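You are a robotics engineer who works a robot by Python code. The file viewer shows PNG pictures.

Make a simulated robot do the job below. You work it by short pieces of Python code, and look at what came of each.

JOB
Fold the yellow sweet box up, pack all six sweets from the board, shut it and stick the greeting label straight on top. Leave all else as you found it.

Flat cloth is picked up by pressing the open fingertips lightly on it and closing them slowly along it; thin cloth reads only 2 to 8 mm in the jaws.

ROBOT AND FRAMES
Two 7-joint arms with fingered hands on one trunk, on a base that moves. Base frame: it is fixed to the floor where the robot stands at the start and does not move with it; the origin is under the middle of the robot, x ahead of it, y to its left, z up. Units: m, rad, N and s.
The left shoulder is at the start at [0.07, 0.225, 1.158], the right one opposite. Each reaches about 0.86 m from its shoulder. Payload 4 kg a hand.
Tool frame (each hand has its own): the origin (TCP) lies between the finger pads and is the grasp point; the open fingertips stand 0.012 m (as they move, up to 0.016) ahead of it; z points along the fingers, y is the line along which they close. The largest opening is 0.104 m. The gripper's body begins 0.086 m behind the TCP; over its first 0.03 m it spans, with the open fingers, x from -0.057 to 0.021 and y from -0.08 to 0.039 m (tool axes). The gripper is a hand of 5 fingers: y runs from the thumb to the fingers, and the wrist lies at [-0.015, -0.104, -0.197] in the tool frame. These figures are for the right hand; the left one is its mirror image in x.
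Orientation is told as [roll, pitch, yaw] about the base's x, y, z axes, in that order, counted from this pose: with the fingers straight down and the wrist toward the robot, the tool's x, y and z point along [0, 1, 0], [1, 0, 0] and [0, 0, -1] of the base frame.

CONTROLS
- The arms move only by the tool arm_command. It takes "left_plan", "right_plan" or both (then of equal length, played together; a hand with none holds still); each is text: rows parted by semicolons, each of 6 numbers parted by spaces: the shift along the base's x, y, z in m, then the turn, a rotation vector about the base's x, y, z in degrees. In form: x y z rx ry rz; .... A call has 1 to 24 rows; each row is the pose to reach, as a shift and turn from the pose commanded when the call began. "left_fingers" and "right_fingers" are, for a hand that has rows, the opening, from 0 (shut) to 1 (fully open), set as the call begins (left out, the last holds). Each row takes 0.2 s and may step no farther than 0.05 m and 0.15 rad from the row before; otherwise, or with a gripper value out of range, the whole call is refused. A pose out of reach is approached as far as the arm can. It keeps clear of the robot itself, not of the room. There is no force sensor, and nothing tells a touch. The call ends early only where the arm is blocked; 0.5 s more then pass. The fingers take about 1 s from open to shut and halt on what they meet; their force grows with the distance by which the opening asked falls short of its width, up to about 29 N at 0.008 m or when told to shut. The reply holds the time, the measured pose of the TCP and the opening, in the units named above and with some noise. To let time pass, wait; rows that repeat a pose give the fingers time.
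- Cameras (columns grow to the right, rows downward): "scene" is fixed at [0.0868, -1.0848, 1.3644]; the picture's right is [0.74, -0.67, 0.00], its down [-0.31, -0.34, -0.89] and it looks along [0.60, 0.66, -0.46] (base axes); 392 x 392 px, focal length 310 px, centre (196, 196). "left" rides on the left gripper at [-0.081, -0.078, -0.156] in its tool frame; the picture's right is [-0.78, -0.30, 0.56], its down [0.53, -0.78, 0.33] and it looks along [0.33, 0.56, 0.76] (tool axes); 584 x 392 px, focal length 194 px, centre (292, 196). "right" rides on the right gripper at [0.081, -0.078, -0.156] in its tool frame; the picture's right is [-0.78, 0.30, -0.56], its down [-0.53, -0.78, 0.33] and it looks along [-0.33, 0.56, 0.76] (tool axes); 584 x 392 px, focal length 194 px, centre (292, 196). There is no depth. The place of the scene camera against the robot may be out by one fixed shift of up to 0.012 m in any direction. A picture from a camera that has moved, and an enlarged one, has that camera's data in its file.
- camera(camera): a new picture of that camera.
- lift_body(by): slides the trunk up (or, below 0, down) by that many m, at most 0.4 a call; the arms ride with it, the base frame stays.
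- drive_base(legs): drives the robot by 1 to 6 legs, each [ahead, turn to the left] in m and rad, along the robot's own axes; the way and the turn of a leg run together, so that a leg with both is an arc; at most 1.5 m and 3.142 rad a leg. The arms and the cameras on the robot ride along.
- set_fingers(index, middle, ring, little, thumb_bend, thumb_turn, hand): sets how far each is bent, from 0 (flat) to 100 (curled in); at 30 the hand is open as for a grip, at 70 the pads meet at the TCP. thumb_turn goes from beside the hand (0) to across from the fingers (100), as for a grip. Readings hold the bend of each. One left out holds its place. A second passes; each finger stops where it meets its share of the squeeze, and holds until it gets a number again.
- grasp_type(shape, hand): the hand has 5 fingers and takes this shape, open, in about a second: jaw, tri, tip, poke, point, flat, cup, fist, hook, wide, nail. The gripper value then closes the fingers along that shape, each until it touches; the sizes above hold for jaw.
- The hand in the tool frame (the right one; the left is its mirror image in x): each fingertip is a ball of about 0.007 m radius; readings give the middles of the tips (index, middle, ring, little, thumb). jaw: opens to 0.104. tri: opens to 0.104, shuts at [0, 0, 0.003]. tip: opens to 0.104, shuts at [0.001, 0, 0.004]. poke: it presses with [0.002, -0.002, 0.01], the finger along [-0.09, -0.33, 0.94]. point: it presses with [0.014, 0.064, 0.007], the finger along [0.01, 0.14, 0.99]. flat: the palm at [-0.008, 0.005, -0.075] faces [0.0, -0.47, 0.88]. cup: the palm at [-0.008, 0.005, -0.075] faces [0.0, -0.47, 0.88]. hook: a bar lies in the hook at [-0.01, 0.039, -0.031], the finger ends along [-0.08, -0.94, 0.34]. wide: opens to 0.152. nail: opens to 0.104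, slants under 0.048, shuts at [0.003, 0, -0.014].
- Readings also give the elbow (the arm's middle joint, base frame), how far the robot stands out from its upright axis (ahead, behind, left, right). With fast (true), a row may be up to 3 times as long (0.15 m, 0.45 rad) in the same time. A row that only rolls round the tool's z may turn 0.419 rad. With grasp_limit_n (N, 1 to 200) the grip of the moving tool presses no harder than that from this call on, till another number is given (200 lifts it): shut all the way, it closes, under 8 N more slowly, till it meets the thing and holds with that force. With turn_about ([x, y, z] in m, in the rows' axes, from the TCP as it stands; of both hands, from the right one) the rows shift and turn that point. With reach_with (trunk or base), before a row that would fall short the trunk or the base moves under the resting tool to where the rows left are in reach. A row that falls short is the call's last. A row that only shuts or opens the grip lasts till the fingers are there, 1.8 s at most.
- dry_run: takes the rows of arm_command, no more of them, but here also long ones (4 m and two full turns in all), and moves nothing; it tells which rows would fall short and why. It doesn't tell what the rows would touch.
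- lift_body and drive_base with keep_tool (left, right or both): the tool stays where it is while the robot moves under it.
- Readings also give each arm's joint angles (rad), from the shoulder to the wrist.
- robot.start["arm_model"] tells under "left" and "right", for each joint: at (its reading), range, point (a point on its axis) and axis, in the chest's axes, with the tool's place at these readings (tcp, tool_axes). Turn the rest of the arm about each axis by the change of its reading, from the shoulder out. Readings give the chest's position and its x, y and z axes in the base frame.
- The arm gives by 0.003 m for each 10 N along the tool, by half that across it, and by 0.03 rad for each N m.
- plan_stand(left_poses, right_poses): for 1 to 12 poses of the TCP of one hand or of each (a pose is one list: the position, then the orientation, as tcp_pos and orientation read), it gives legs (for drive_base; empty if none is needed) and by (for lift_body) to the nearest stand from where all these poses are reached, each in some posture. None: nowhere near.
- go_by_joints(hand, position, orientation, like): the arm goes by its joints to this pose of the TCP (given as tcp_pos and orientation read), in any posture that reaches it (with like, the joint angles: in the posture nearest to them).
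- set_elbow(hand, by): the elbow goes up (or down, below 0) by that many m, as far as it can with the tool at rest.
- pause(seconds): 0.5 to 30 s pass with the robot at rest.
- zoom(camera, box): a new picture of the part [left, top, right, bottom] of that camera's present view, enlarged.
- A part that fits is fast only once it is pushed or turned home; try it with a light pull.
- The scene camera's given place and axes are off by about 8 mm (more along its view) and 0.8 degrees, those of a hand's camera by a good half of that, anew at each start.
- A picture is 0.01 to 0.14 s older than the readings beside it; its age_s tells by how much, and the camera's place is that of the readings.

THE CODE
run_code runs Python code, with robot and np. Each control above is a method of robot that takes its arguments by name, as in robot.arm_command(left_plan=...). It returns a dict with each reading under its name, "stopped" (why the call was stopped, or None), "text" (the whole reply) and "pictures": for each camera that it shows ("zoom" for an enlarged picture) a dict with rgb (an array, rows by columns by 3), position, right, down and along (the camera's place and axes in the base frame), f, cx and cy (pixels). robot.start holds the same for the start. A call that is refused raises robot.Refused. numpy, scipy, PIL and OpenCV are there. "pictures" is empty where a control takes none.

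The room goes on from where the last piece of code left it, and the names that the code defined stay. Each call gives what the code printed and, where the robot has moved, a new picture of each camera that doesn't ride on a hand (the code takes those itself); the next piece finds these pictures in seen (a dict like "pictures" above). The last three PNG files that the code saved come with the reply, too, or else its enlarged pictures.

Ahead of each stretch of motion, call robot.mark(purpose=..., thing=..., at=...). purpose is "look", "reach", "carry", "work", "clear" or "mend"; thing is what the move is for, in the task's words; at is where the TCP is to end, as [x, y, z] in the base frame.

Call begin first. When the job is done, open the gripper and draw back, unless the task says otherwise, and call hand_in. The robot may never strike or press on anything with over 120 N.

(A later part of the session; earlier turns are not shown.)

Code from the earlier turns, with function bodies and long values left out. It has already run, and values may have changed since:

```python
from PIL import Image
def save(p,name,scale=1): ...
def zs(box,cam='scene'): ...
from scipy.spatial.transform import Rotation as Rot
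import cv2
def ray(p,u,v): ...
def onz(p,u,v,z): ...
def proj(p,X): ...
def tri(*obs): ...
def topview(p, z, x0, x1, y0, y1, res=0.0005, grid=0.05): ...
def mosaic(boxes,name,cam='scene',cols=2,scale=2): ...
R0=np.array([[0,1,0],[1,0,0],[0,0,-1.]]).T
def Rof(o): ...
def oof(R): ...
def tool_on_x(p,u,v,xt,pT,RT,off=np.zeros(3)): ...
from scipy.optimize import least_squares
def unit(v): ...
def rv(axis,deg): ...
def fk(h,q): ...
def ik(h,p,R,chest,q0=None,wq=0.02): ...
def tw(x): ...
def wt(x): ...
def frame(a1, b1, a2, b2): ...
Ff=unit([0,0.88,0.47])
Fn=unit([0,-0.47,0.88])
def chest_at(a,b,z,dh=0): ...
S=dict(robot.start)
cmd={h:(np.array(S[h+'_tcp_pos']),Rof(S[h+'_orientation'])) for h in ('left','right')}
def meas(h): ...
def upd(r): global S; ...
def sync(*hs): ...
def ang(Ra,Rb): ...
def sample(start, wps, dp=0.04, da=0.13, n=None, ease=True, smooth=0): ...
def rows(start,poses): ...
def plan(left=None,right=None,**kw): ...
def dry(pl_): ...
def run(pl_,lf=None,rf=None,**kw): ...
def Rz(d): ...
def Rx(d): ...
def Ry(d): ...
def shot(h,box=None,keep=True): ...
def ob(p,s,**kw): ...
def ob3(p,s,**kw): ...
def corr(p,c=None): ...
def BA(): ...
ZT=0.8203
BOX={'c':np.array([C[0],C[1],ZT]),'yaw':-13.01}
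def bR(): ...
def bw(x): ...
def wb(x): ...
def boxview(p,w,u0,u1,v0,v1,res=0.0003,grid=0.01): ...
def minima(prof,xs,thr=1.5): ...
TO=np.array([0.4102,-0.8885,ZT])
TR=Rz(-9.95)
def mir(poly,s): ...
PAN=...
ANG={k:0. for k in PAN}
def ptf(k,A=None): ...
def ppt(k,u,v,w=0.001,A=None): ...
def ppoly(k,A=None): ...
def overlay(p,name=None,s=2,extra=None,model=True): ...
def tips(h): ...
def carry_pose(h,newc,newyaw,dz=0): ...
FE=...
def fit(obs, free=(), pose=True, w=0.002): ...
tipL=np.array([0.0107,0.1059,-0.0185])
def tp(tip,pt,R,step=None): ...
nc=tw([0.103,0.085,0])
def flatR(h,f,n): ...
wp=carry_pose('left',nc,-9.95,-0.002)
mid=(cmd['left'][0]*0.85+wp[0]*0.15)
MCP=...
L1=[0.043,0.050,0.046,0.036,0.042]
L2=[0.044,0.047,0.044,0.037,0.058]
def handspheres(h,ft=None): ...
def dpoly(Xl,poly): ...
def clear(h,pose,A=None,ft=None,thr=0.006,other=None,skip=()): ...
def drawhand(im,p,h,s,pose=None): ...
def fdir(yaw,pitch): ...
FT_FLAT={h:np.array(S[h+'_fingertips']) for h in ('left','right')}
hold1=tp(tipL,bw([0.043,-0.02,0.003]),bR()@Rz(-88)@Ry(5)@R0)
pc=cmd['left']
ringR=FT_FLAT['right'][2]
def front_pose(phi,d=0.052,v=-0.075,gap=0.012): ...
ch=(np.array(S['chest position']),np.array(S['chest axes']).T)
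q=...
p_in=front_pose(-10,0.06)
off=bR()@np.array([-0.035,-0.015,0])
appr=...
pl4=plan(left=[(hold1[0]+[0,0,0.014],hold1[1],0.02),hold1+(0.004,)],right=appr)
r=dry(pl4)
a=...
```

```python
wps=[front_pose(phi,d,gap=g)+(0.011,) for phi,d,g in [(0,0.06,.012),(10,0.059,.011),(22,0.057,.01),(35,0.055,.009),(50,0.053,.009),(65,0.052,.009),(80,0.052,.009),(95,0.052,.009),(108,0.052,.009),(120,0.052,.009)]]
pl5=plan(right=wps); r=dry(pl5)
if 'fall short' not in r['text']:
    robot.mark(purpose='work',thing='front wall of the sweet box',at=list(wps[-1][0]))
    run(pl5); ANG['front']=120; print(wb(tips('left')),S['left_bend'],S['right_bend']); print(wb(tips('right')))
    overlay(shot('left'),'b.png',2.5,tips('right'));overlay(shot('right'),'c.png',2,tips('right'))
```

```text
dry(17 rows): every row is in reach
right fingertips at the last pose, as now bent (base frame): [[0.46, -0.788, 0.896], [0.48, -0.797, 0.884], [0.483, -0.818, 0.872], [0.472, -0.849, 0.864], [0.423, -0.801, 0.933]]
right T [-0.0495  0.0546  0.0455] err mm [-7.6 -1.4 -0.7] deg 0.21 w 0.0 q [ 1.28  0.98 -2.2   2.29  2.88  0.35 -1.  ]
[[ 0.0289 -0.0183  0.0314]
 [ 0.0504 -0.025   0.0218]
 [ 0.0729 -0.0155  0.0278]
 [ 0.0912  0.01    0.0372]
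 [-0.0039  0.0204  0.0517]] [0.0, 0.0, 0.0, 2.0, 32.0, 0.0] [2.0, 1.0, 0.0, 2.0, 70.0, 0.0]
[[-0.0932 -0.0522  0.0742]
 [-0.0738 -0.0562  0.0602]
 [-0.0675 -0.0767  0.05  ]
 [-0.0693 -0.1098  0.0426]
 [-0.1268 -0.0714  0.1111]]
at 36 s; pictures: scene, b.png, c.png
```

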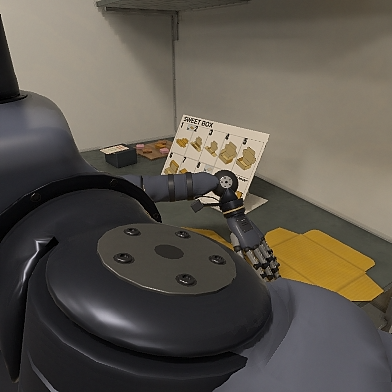

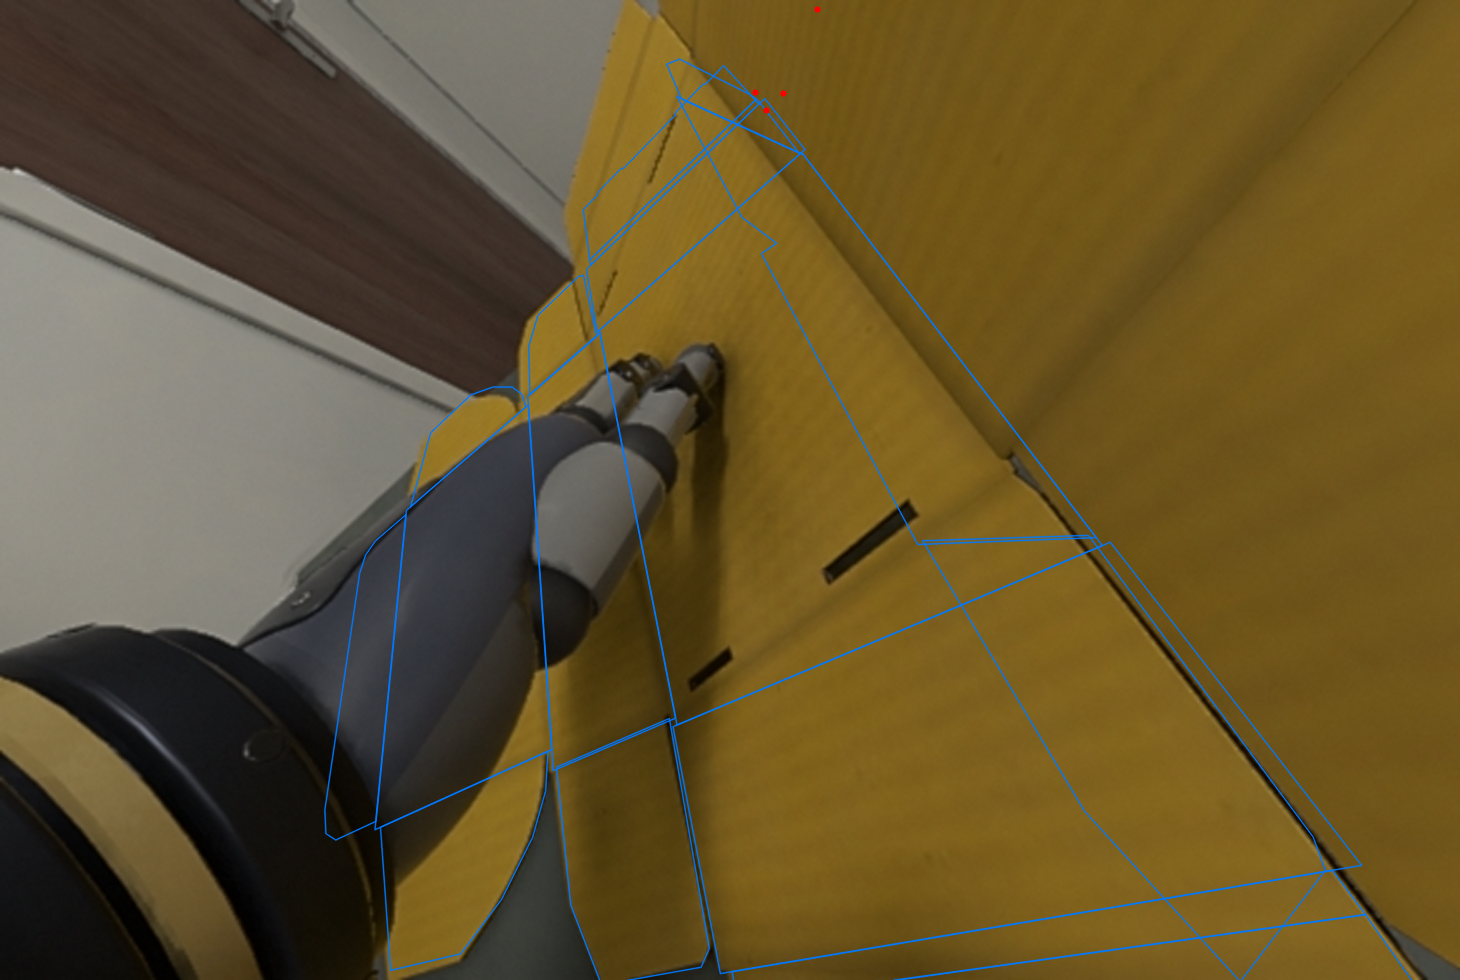

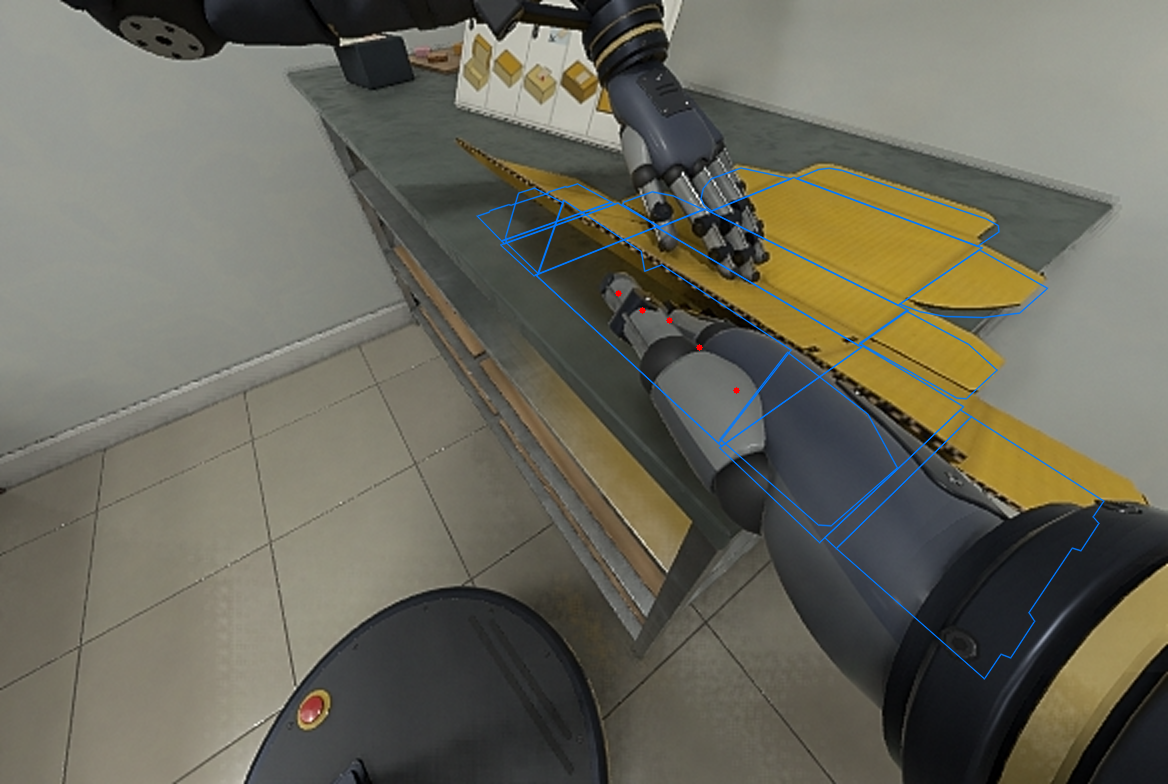

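```python
print(S['text'])
p,R=meas('left'); print('left err',wb(p)-wb(cmd['left'][0]),np.degrees(bR().T@Rot.from_matrix(R@cmd['left'][1].T).as_rotvec()))
a=shot('right',[200,40,584,290]); overlay(a,'a.png',3,model=False)
b=shot('left'); overlay(b,'b.png',2.5,model=False)
c=shot('scene',[222,162,392,332]); overlay(c,'c.png',2.5,model=False)
```

```text
clock: 35.8
left_tcp_pos: [0.6031, -0.6796, 0.8264]
left_orientation: [0.001, 0.029, -1.698]
left_gripper_width: 0.0
left_shape: flat
left_bend: [0.0, 0.0, 0.0, 2.0, 32.0, 0.0]
left_fingertips: [[-0.0104, 0.0984, -0.0282], [0.0107, 0.1066, -0.0188], [0.0337, 0.0982, -0.0245], [0.0534, 0.0736, -0.0332], [-0.0409, 0.0573, -0.0473]]
left_joint angles: [0.777, 0.489, -0.885, 1.351, 1.403, -1.323, -1.119]
left_elbow: [0.3733, -0.4104, 1.0248]
right_tcp_pos: [0.3709, -0.8262, 0.8658]
right_orientation: [0.671, -0.064, 0.483]
right_gripper_width: 0.0
right_shape: flat
right_bend: [2.0, 1.0, 0.0, 2.0, 70.0, 0.0]
right_fingertips: [[0.0109, 0.0932, -0.0205], [-0.0102, 0.105, -0.0183], [-0.0319, 0.0966, -0.0232], [-0.0551, 0.0742, -0.0339], [0.0398, 0.0573, -0.0477]]
right_joint angles: [1.276, 0.984, -2.199, 2.288, 2.876, 0.354, -1.004]
right_elbow: [0.3074, -1.2651, 1.1587]
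right joints allow a turn about the tool's z of: [0.349, -3.665]
trunk travel left (down, up): [-0.724, 0.216]
robot x, y, heading: [0.0709, -0.7657, -0.035]
stands out: [0.604, 0.27, 0.447, 0.565]
chest position: [0.0707, -0.7653, 1.2289]
chest axes: [[0.9994, -0.0359, 0.0015], [0.0359, 0.9994, 0.0003], [-0.0015, -0.0002, 1.0]]
left err [ 0.005  -0.0054  0.0123] [-3.3322 -0.2124  1.3281]
at 36 s; pictures: a.png, b.png, c.png
```

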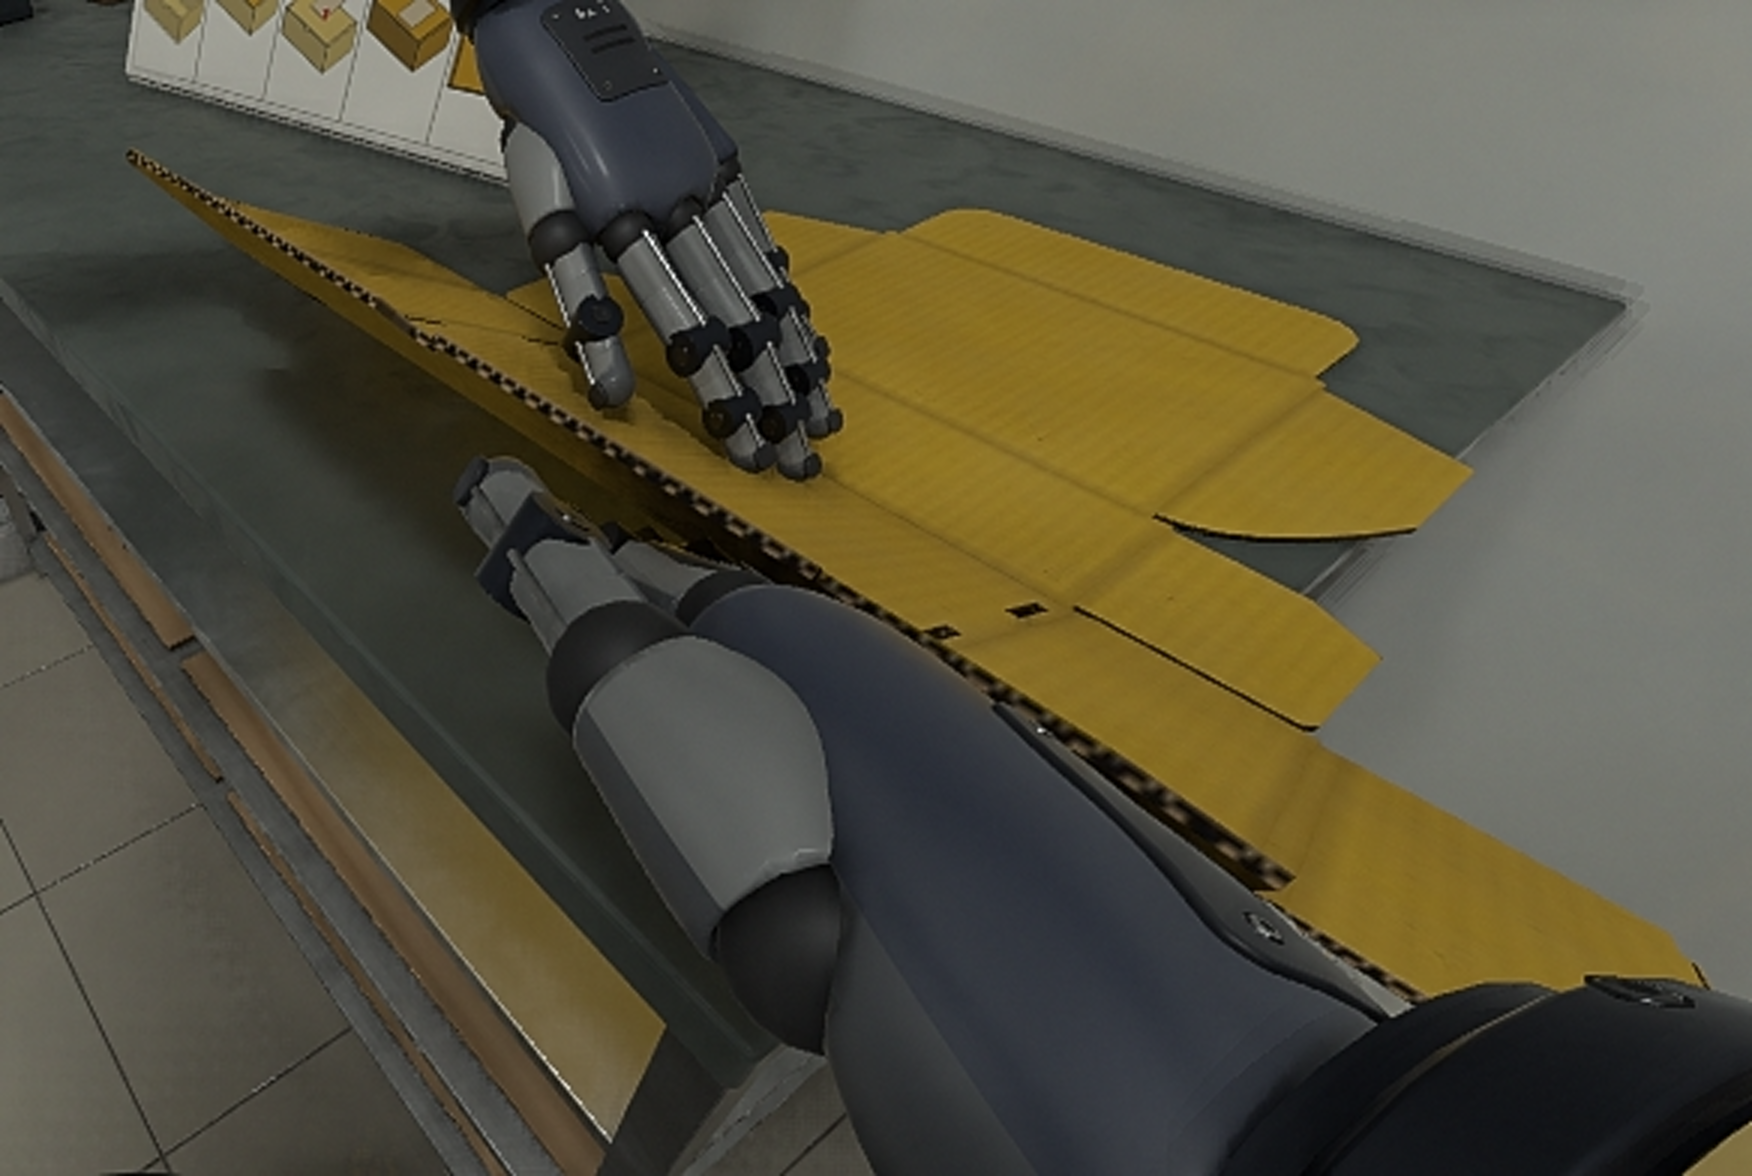

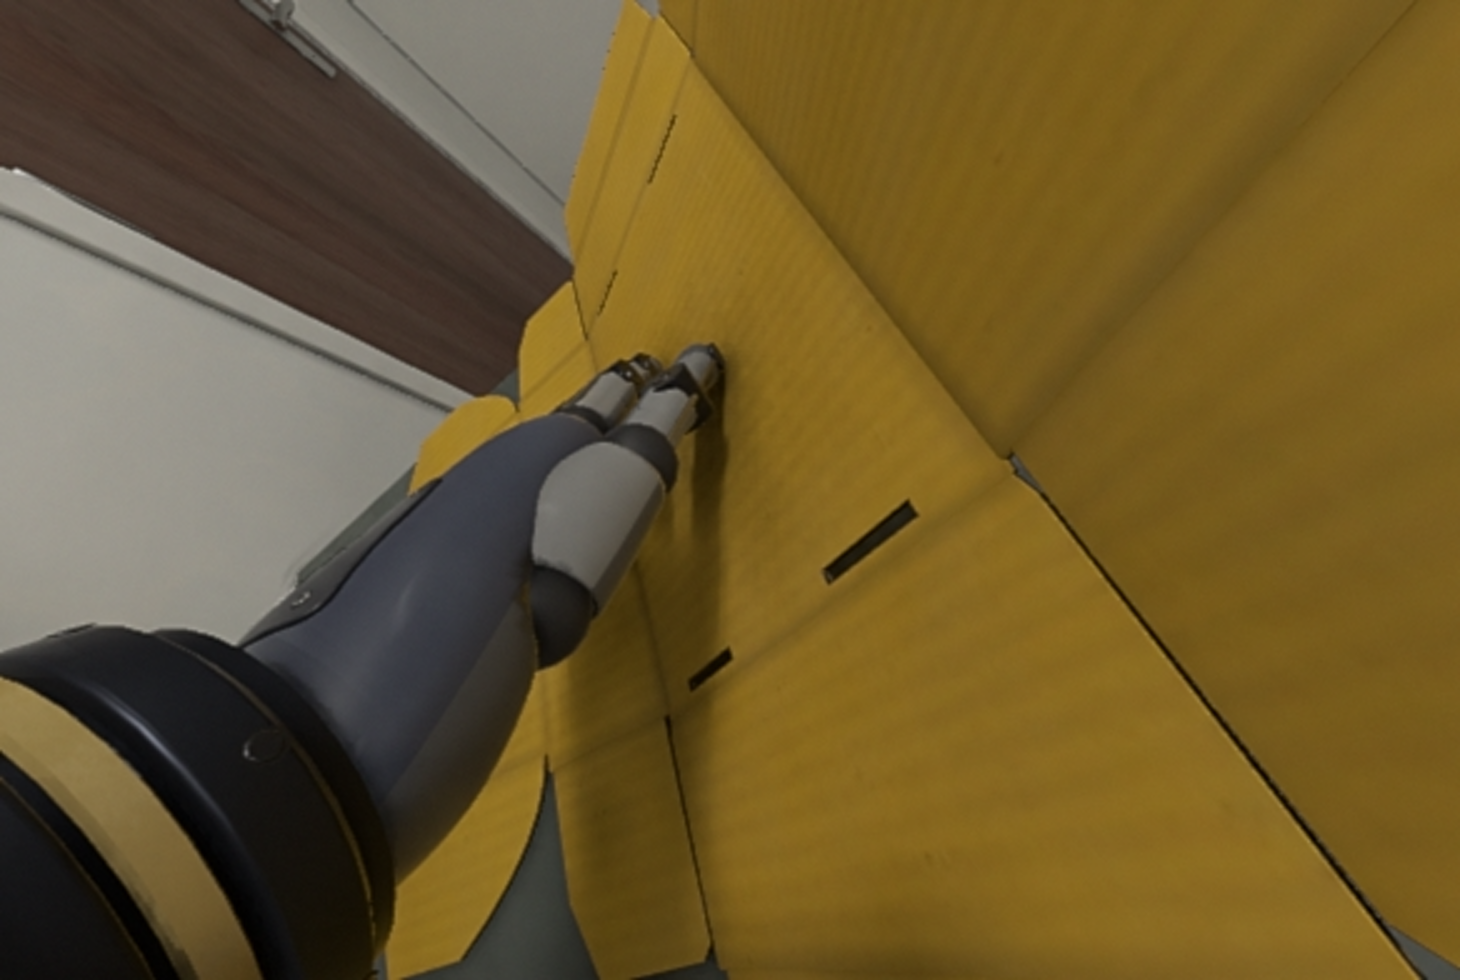

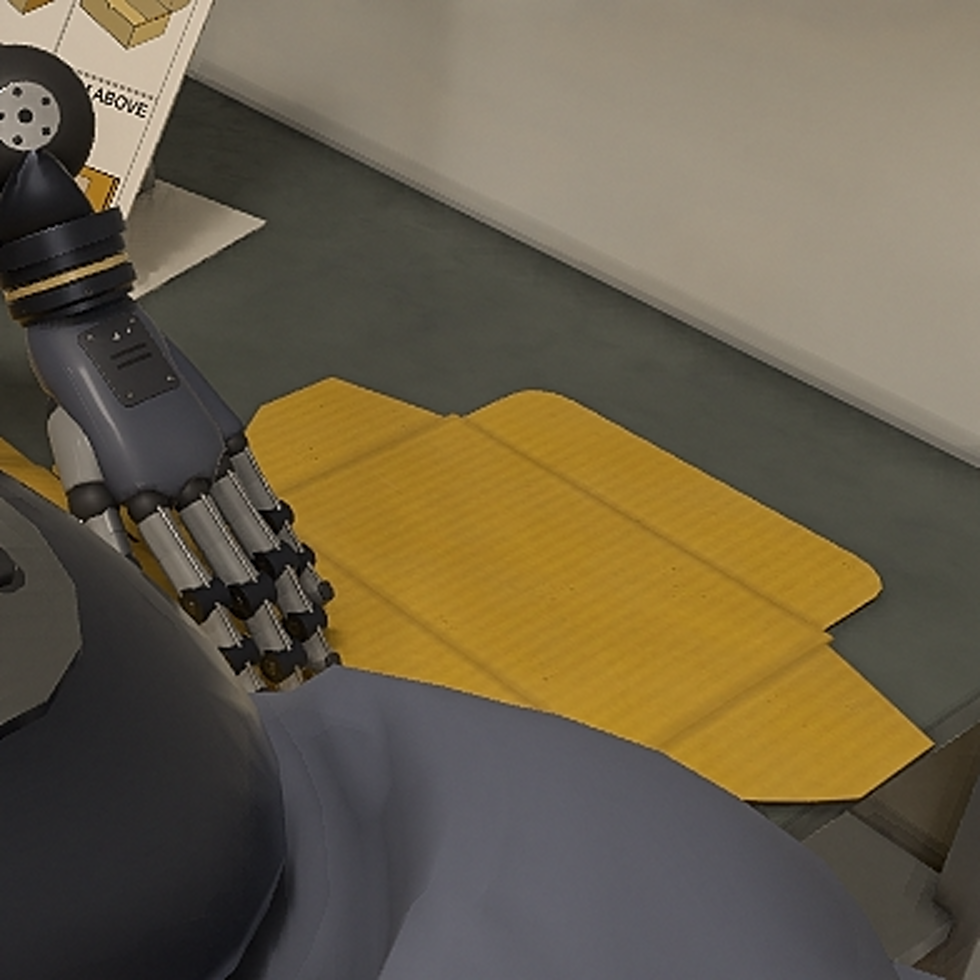

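```python
BOX['tilt']=np.zeros(3)
def bR(): return Rz(BOX['yaw'])@Rot.from_rotvec(np.radians(BOX['tilt'])).as_matrix()
def level(): BOX['tilt']=np.zeros(3); BOX['c'][2]=ZT
def fit(obs,free=(),pose=True,w=0.002,tilt=False):
    free=list(free); c0=BOX['c'].copy(); y0=BOX['yaw']; t0=BOX['tilt'].copy(); a0=np.array([ANG[k] for k in free])
    cs=[corr(o[0]) for o in obs]
    def setx(x):
        if pose: BOX['c']=c0+[x[0]*1e-3,x[1]*1e-3,x[3]*1e-3*tilt]; BOX['yaw']=y0+x[2]; BOX['tilt']=t0+np.array([x[4],x[5],0])*tilt
        for i,k in enumerate(free): ANG[k]=x[6+i]
    def f(x):
        setx(x); res=[]
        for (p,s,d),c in zip(obs,cs):
            for k,uv in d.items():
                X=bw(ppt(*FE[k],w=w)); dist=(X-c['position'])@c['along']
                res+=list((proj(c,X)-np.array(uv)/s)*dist/c['f']*1000)
        return np.r_[res,x[:6]*0.003,(x[6:]-a0)*0.003]
    s=least_squares(f,np.r_[np.zeros(6),a0],loss='soft_l1',f_scale=2); setx(s.x)
    n=sum(len(o[2]) for o in obs); e=np.linalg.norm(s.fun[:2*n].reshape(-1,2),axis=1)
    print('box in table',wt(BOX['c']),'yaw rel',round(BOX['yaw']+9.95,2),'tilt',np.round(BOX['tilt'],1),{k:round(float(ANG[k]),1) for k in free},'res mm',list(zip([k for o in obs for k in o[2]],np.round(e,1).tolist())))
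ANG['front']=20; ANG['back']=15; BOX['tilt']=np.array([0,18.,0]); BOX['c']=BOX['c']+[0,0,0.025]
fit([(a,3,dict(slotRb=(1025,610),cutBR=(1075,607),cutLidR=(1156,516),flapR=(1473,470),flapR2=(1417,528),lidRf=(1324,383),earBR=(1382,658),frontR=(1290,880),earFL=(128,153),notch=(432,345))),
     (b,2.5,dict(slotLf=(870,541),slotLb=(710,670),slotRf=(662,149),slotRb=(607,293),cutFL=(1013,456),cutBL=(668,717),cutLidL=(547,757),cutFR=(692,55))),
     (c,2.5,dict(flapL=(333,377),lidRf=(833,639),flapR=(934,744),flapR2=(862,798)))],free=['front','back','lid','outR'],tilt=True)
Image.fromarray(drawhand(overlay(a,None,3),a,'left',3)).save('a.png')
Rf,tf=ptf('front'); print('right tips in front-wall frame',(wb(tips('right'))-tf)@Rf); print('left tips',wb(tips('left')))
```

```text
box in table [0.1301 0.1531 0.0323] yaw rel 1.53 tilt [ 0.1 24.   0. ] {'front': 23.7, 'back': 23.5, 'lid': 0.1, 'outR': -1.0} res mm [('slotRb', 1.2), ('cutBR', 1.0), ('cutLidR', 1.0), ('flapR', 1.3), ('flapR2', 0.8), ('lidRf', 1.1), ('earBR', 0.3), ('frontR', 89.7), ('earFL', 1.5), ('notch', 1.1), ('slotLf', 0.9), ('slotLb', 0.9), ('slotRf', 0.6), ('slotRb', 0.9), ('cutFL', 1.6), ('cutBL', 0.9), ('cutLidL', 0.7), ('cutFR', 0.5), ('flapL', 1.1), ('lidRf', 2.1), ('flapR', 0.8), ('flapR2', 0.7)]
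right tips in front-wall frame [[-0.1082 -0.0431 -0.0192]
 [-0.0849 -0.0479 -0.0145]
 [-0.0737 -0.0687 -0.0172]
 [-0.0703 -0.1017 -0.0245]
 [-0.1587 -0.061  -0.0197]]
left tips [[ 0.0164 -0.014   0.0063]
 [ 0.0398 -0.0215  0.0062]
 [ 0.0582 -0.0128  0.0209]
 [ 0.0719  0.0119  0.0373]
 [-0.0204  0.0259  0.0121]]
at 36 s; pictures: a.png
```

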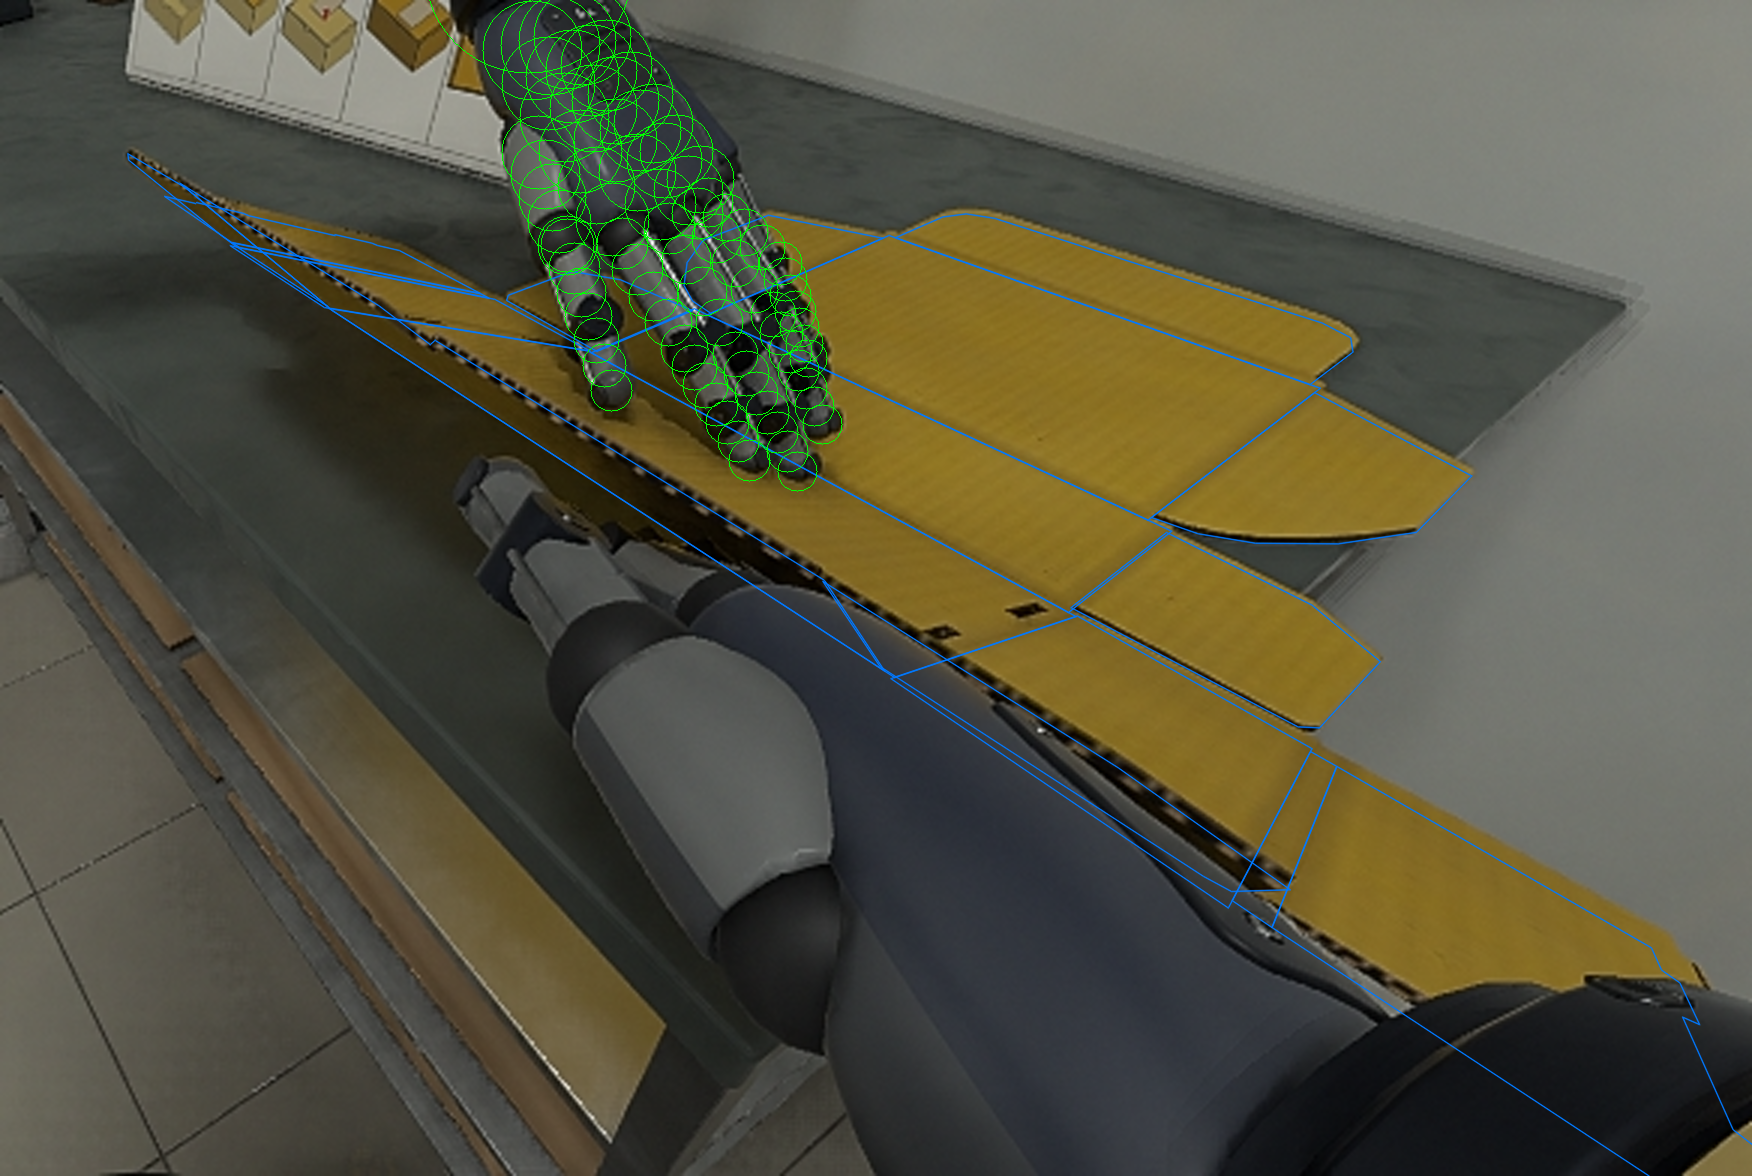

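```python
BOX.update(c=tw([0.1194,0.1582,0]),yaw=-10.62,tilt=np.zeros(3))
wps=[front_pose(phi,d,gap=g)+(0.016,) for phi,d,g in [(100,0.054,.011),(75,0.056,.011),(50,0.058,.011),(25,0.06,.012),(0,0.062,.012)]]
robot.mark(purpose='mend',thing='front wall of the sweet box',at=list(wps[-1][0]))
run(plan(right=wps))
RLj=bR()@Rz(-90)@R0
robot.mark(purpose='mend',thing='yellow sweet box',at=list(bw([-0.01,0.02,0.05])))
run(plan(left=[(cmd['left'][0]+[0,0,0.025],cmd['left'][1],0.02),(bw([-0.005,0.025,0.055]),RLj,0.03)]))
upd(robot.grasp_type(shape='jaw',hand='left'))
ANG.update(front=0,back=0,lid=0)
a=shot('left'); overlay(a,'a.png',2.5); b=shot('scene',[172,172,392,392]); overlay(b,'b.png',3); c=shot('right',[200,40,584,290]); overlay(c,'c.png',2)
```

```text
right T [-0.0827  0.0564 -0.0913] err mm [-1.  -0.   1.3] deg 0.34 w 0.0 q [ 0.57  0.74 -2.13  1.83  1.66  1.03 -0.98]
left T [0.1151 0.1837 0.0576] err mm [0.4 0.4 2.6] deg 0.37 w 0.096 q [ 0.78  0.48 -0.89  1.6   1.39 -1.38 -0.92]
at 41 s; pictures: scene, a.png, b.png, c.png
```

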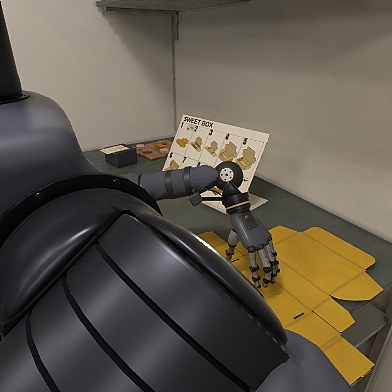

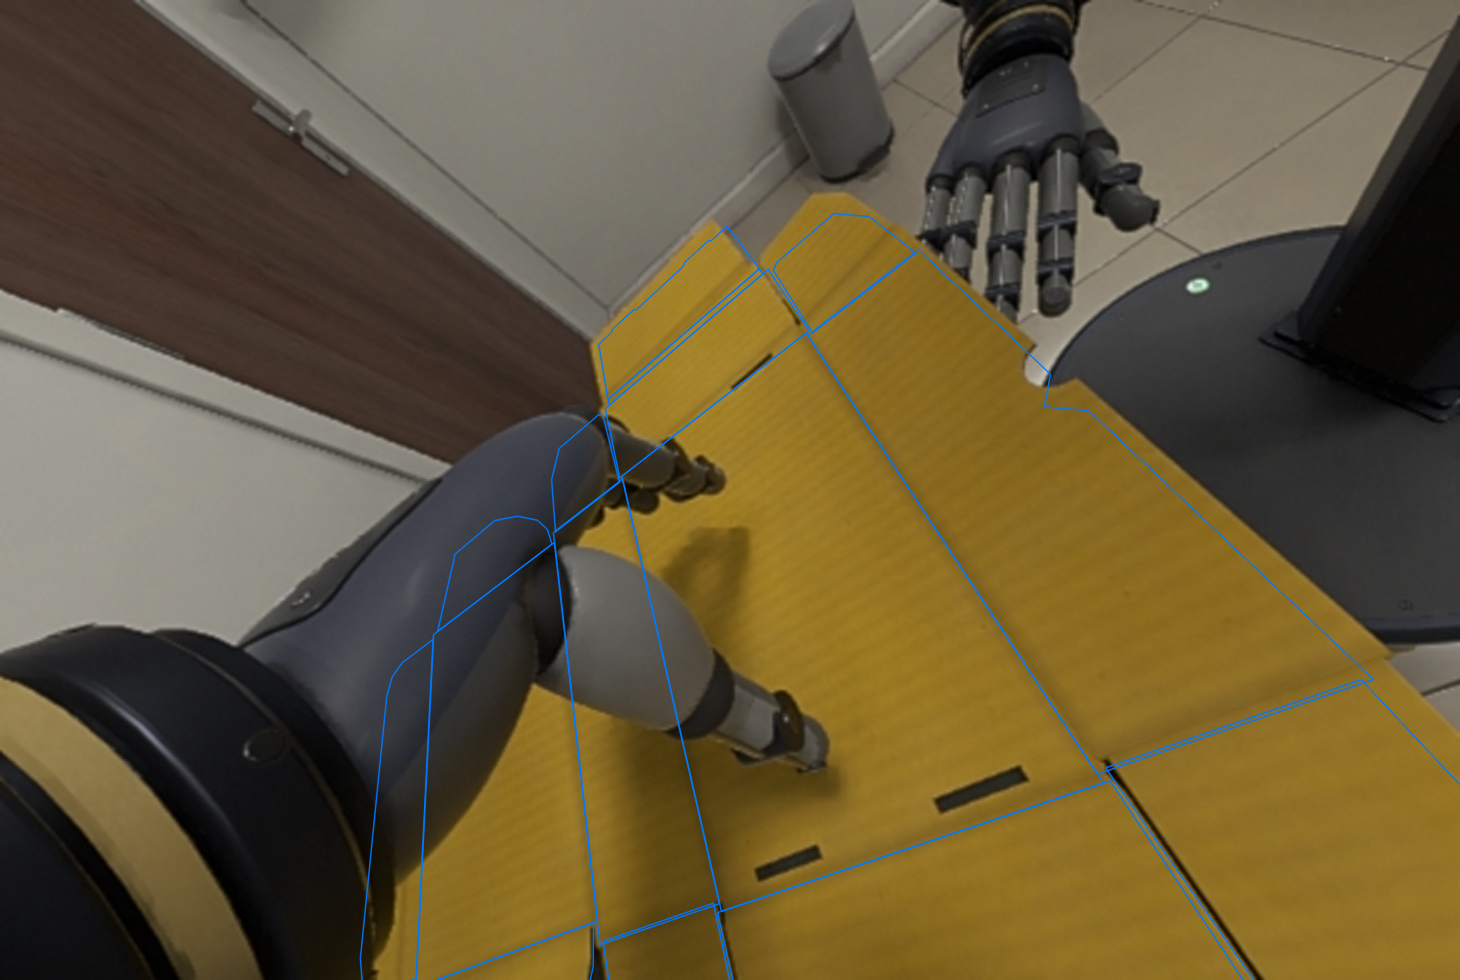

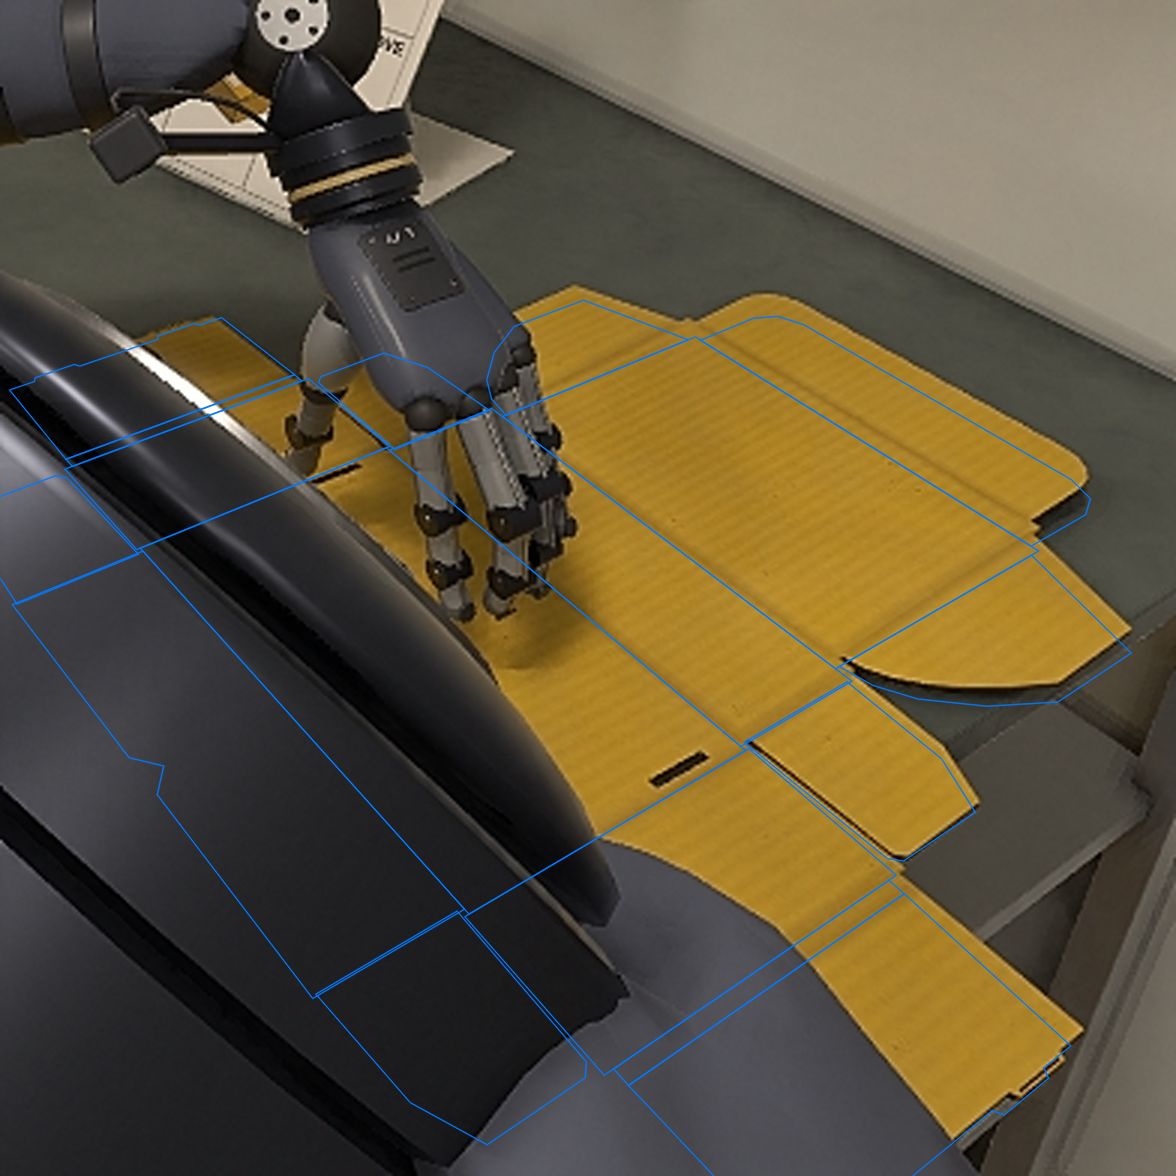

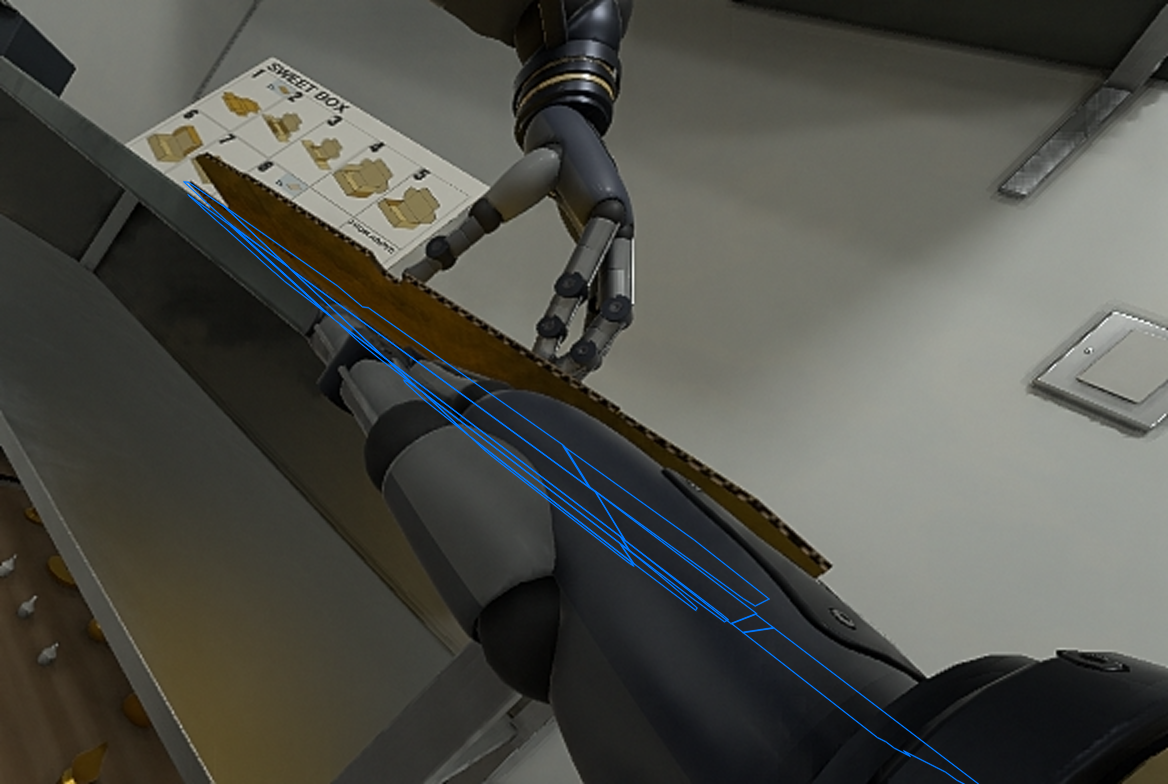

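```python
ANG.update(front=10,back=3)
fit([(a,2.5,dict(slotLf=(980,789),slotLb=(788,863),slotRf=(752,371),cutFL=(1107,761),frontL=(1388,657))),(b,3,dict(slotRb=(679,769),cutBR=(749,742),cutLidR=(843,658),flapR=(1131,629),flapL=(575,286),lidRf=(1039,530),inRb=(1083,1030),inRf=(955,1139))),(c,2,dict(earFR=(831,567)))],free=['front','back','outR'])
sync('left')
RLj=bR()@Rz(-90)@R0
holdF=(bw([-0.010,0.012,0.0085]),RLj)
def front_pose(phi,d=0.052,v=-0.075,gap=0.009):
    R=bR()@Ry(max(phi,0)*0.36)@frame(Ff,fdir(54,12),Fn,[0,0,-1])
    c,s=np.cos(np.radians(phi)),np.sin(np.radians(phi))
    pt=np.array([-0.076-d*c-gap*s,v,0.001+d*s-gap*c])
    return tp(ringR,bw(pt),R)
sched=[(12,0.06),(25,0.058),(40,0.057),(55,0.057),(70,0.057),(85,0.057),(100,0.057),(114,0.057)]
for phi,d in sched:
    A_=dict(ANG,front=phi); print(phi,clear('right',front_pose(phi,d),A_,other=holdF),'|',clear('left',holdF,A_,skip=('base',),thr=0.012))
robot.mark(purpose='work',thing='yellow sweet box',at=list(holdF[0]))
run(plan(left=[(holdF[0]+[0,0,0.012],RLj,0.02),holdF+(0.005,)])); print(wb(tips('left')),S['left_bend'])
```

```text
box in table [0.1197 0.1565 0.    ] yaw rel 0.58 tilt [0. 0. 0.] {'front': 19.5, 'back': 2.1, 'outR': 4.5} res mm [('slotLf', 0.9), ('slotLb', 0.4), ('slotRf', 3.3), ('cutFL', 1.2), ('frontL', 0.1), ('slotRb', 1.2), ('cutBR', 1.0), ('cutLidR', 0.6), ('flapR', 0.4), ('flapL', 0.5), ('lidRf', 1.3), ('inRb', 8.1), ('inRf', 48.4), ('earFR', 0.3)]
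12 ring-front 1, lit-earFR 5 | ind-TABLE -3
25 ring-front 2, lit-earFR 6, lit-TABLE 6 | ind-TABLE -3
40 ring-front 2 | ind-TABLE -3
55 ring-front 1 | ind-TABLE -3
70 ring-front 1 | ind-TABLE -3
85 ring-front 1, lit-earFR 5 | ind-TABLE -3
100 ring-front 1, lit-earFR 4 | ind-TABLE -3
114 ring-front 1, lit-earFR 3 | ind-TABLE -3
left T [0.1114 0.1666 0.0126] err mm [ 1.8 -1.8  4.1] deg 1.16 w 0.1015 q [ 0.7   0.45 -0.92  1.55  1.34 -1.28 -0.96]
[[-0.0155 -0.0494  0.0107]
 [ 0.0029 -0.0486  0.0104]
 [ 0.0196 -0.0499  0.0139]
 [ 0.0349 -0.0464  0.0328]
 [-0.0086  0.0699  0.0098]] [30.0, 31.0, 30.0, 30.0, 29.0, 97.0]
at 43 s; pictures: scene
```

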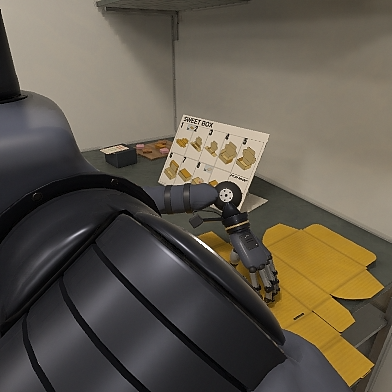

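```python
ANG['outR']=-1
wps=[front_pose(phi,d)+(0.011,) for phi,d in sched]
hl=(holdF[0]+[0,0,-0.0015],RLj)
pl5=plan(right=wps); pl5['left']=[hl]*len(pl5['right']); r=dry(pl5)
if 'fall short' not in r['text']:
    robot.mark(purpose='work',thing='front wall of the sweet box',at=list(wps[-1][0]))
    run(pl5); ANG['front']=114; print(wb(tips('left')),S['left_bend'],S['right_bend']); print(wb(tips('right')))
    a=shot('left'); overlay(a,'a.png',2.5,tips('right')); c=shot('right',[200,40,584,290]); overlay(c,'c.png',2.5,tips('right'))
```

```text
dry(15 rows): every row is in reach
left fingertips at the last pose, as now bent (base frame): [[0.531, -0.8, 0.823], [0.548, -0.803, 0.823], [0.565, -0.806, 0.826], [0.58, -0.806, 0.845], [0.557, -0.683, 0.824]]
right fingertips at the last pose, as now bent (base frame): [[0.454, -0.791, 0.898], [0.473, -0.797, 0.884], [0.48, -0.821, 0.878], [0.472, -0.852, 0.87], [0.412, -0.803, 0.928]]
right T [-0.0448  0.0504  0.0382] err mm [-4.3 -0.3  2.4] deg 0.36 w 0.0 q [ 1.18  1.01 -2.16  2.3   2.67  0.42 -1.02]
left T [0.1121 0.1662 0.0125] err mm [ 2.5 -2.2  5.5] deg 1.47 w 0.0921 q [ 0.7   0.45 -0.92  1.56  1.33 -1.27 -0.95]
[[-0.0139 -0.0489  0.0103]
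 [ 0.004  -0.0508  0.0094]
 [ 0.0207 -0.0501  0.0141]
 [ 0.0357 -0.0465  0.0332]
 [-0.0093  0.0666  0.0094]] [32.0, 29.0, 30.0, 30.0, 38.0, 97.0] [1.0, 1.0, 0.0, 2.0, 70.0, 0.0]
[[-0.0964 -0.0504  0.08  ]
 [-0.0786 -0.0543  0.0655]
 [-0.0622 -0.0764  0.0665]
 [-0.0693 -0.107   0.0522]
 [-0.1363 -0.0701  0.1097]]
at 49 s; pictures: scene, a.png, c.png
```

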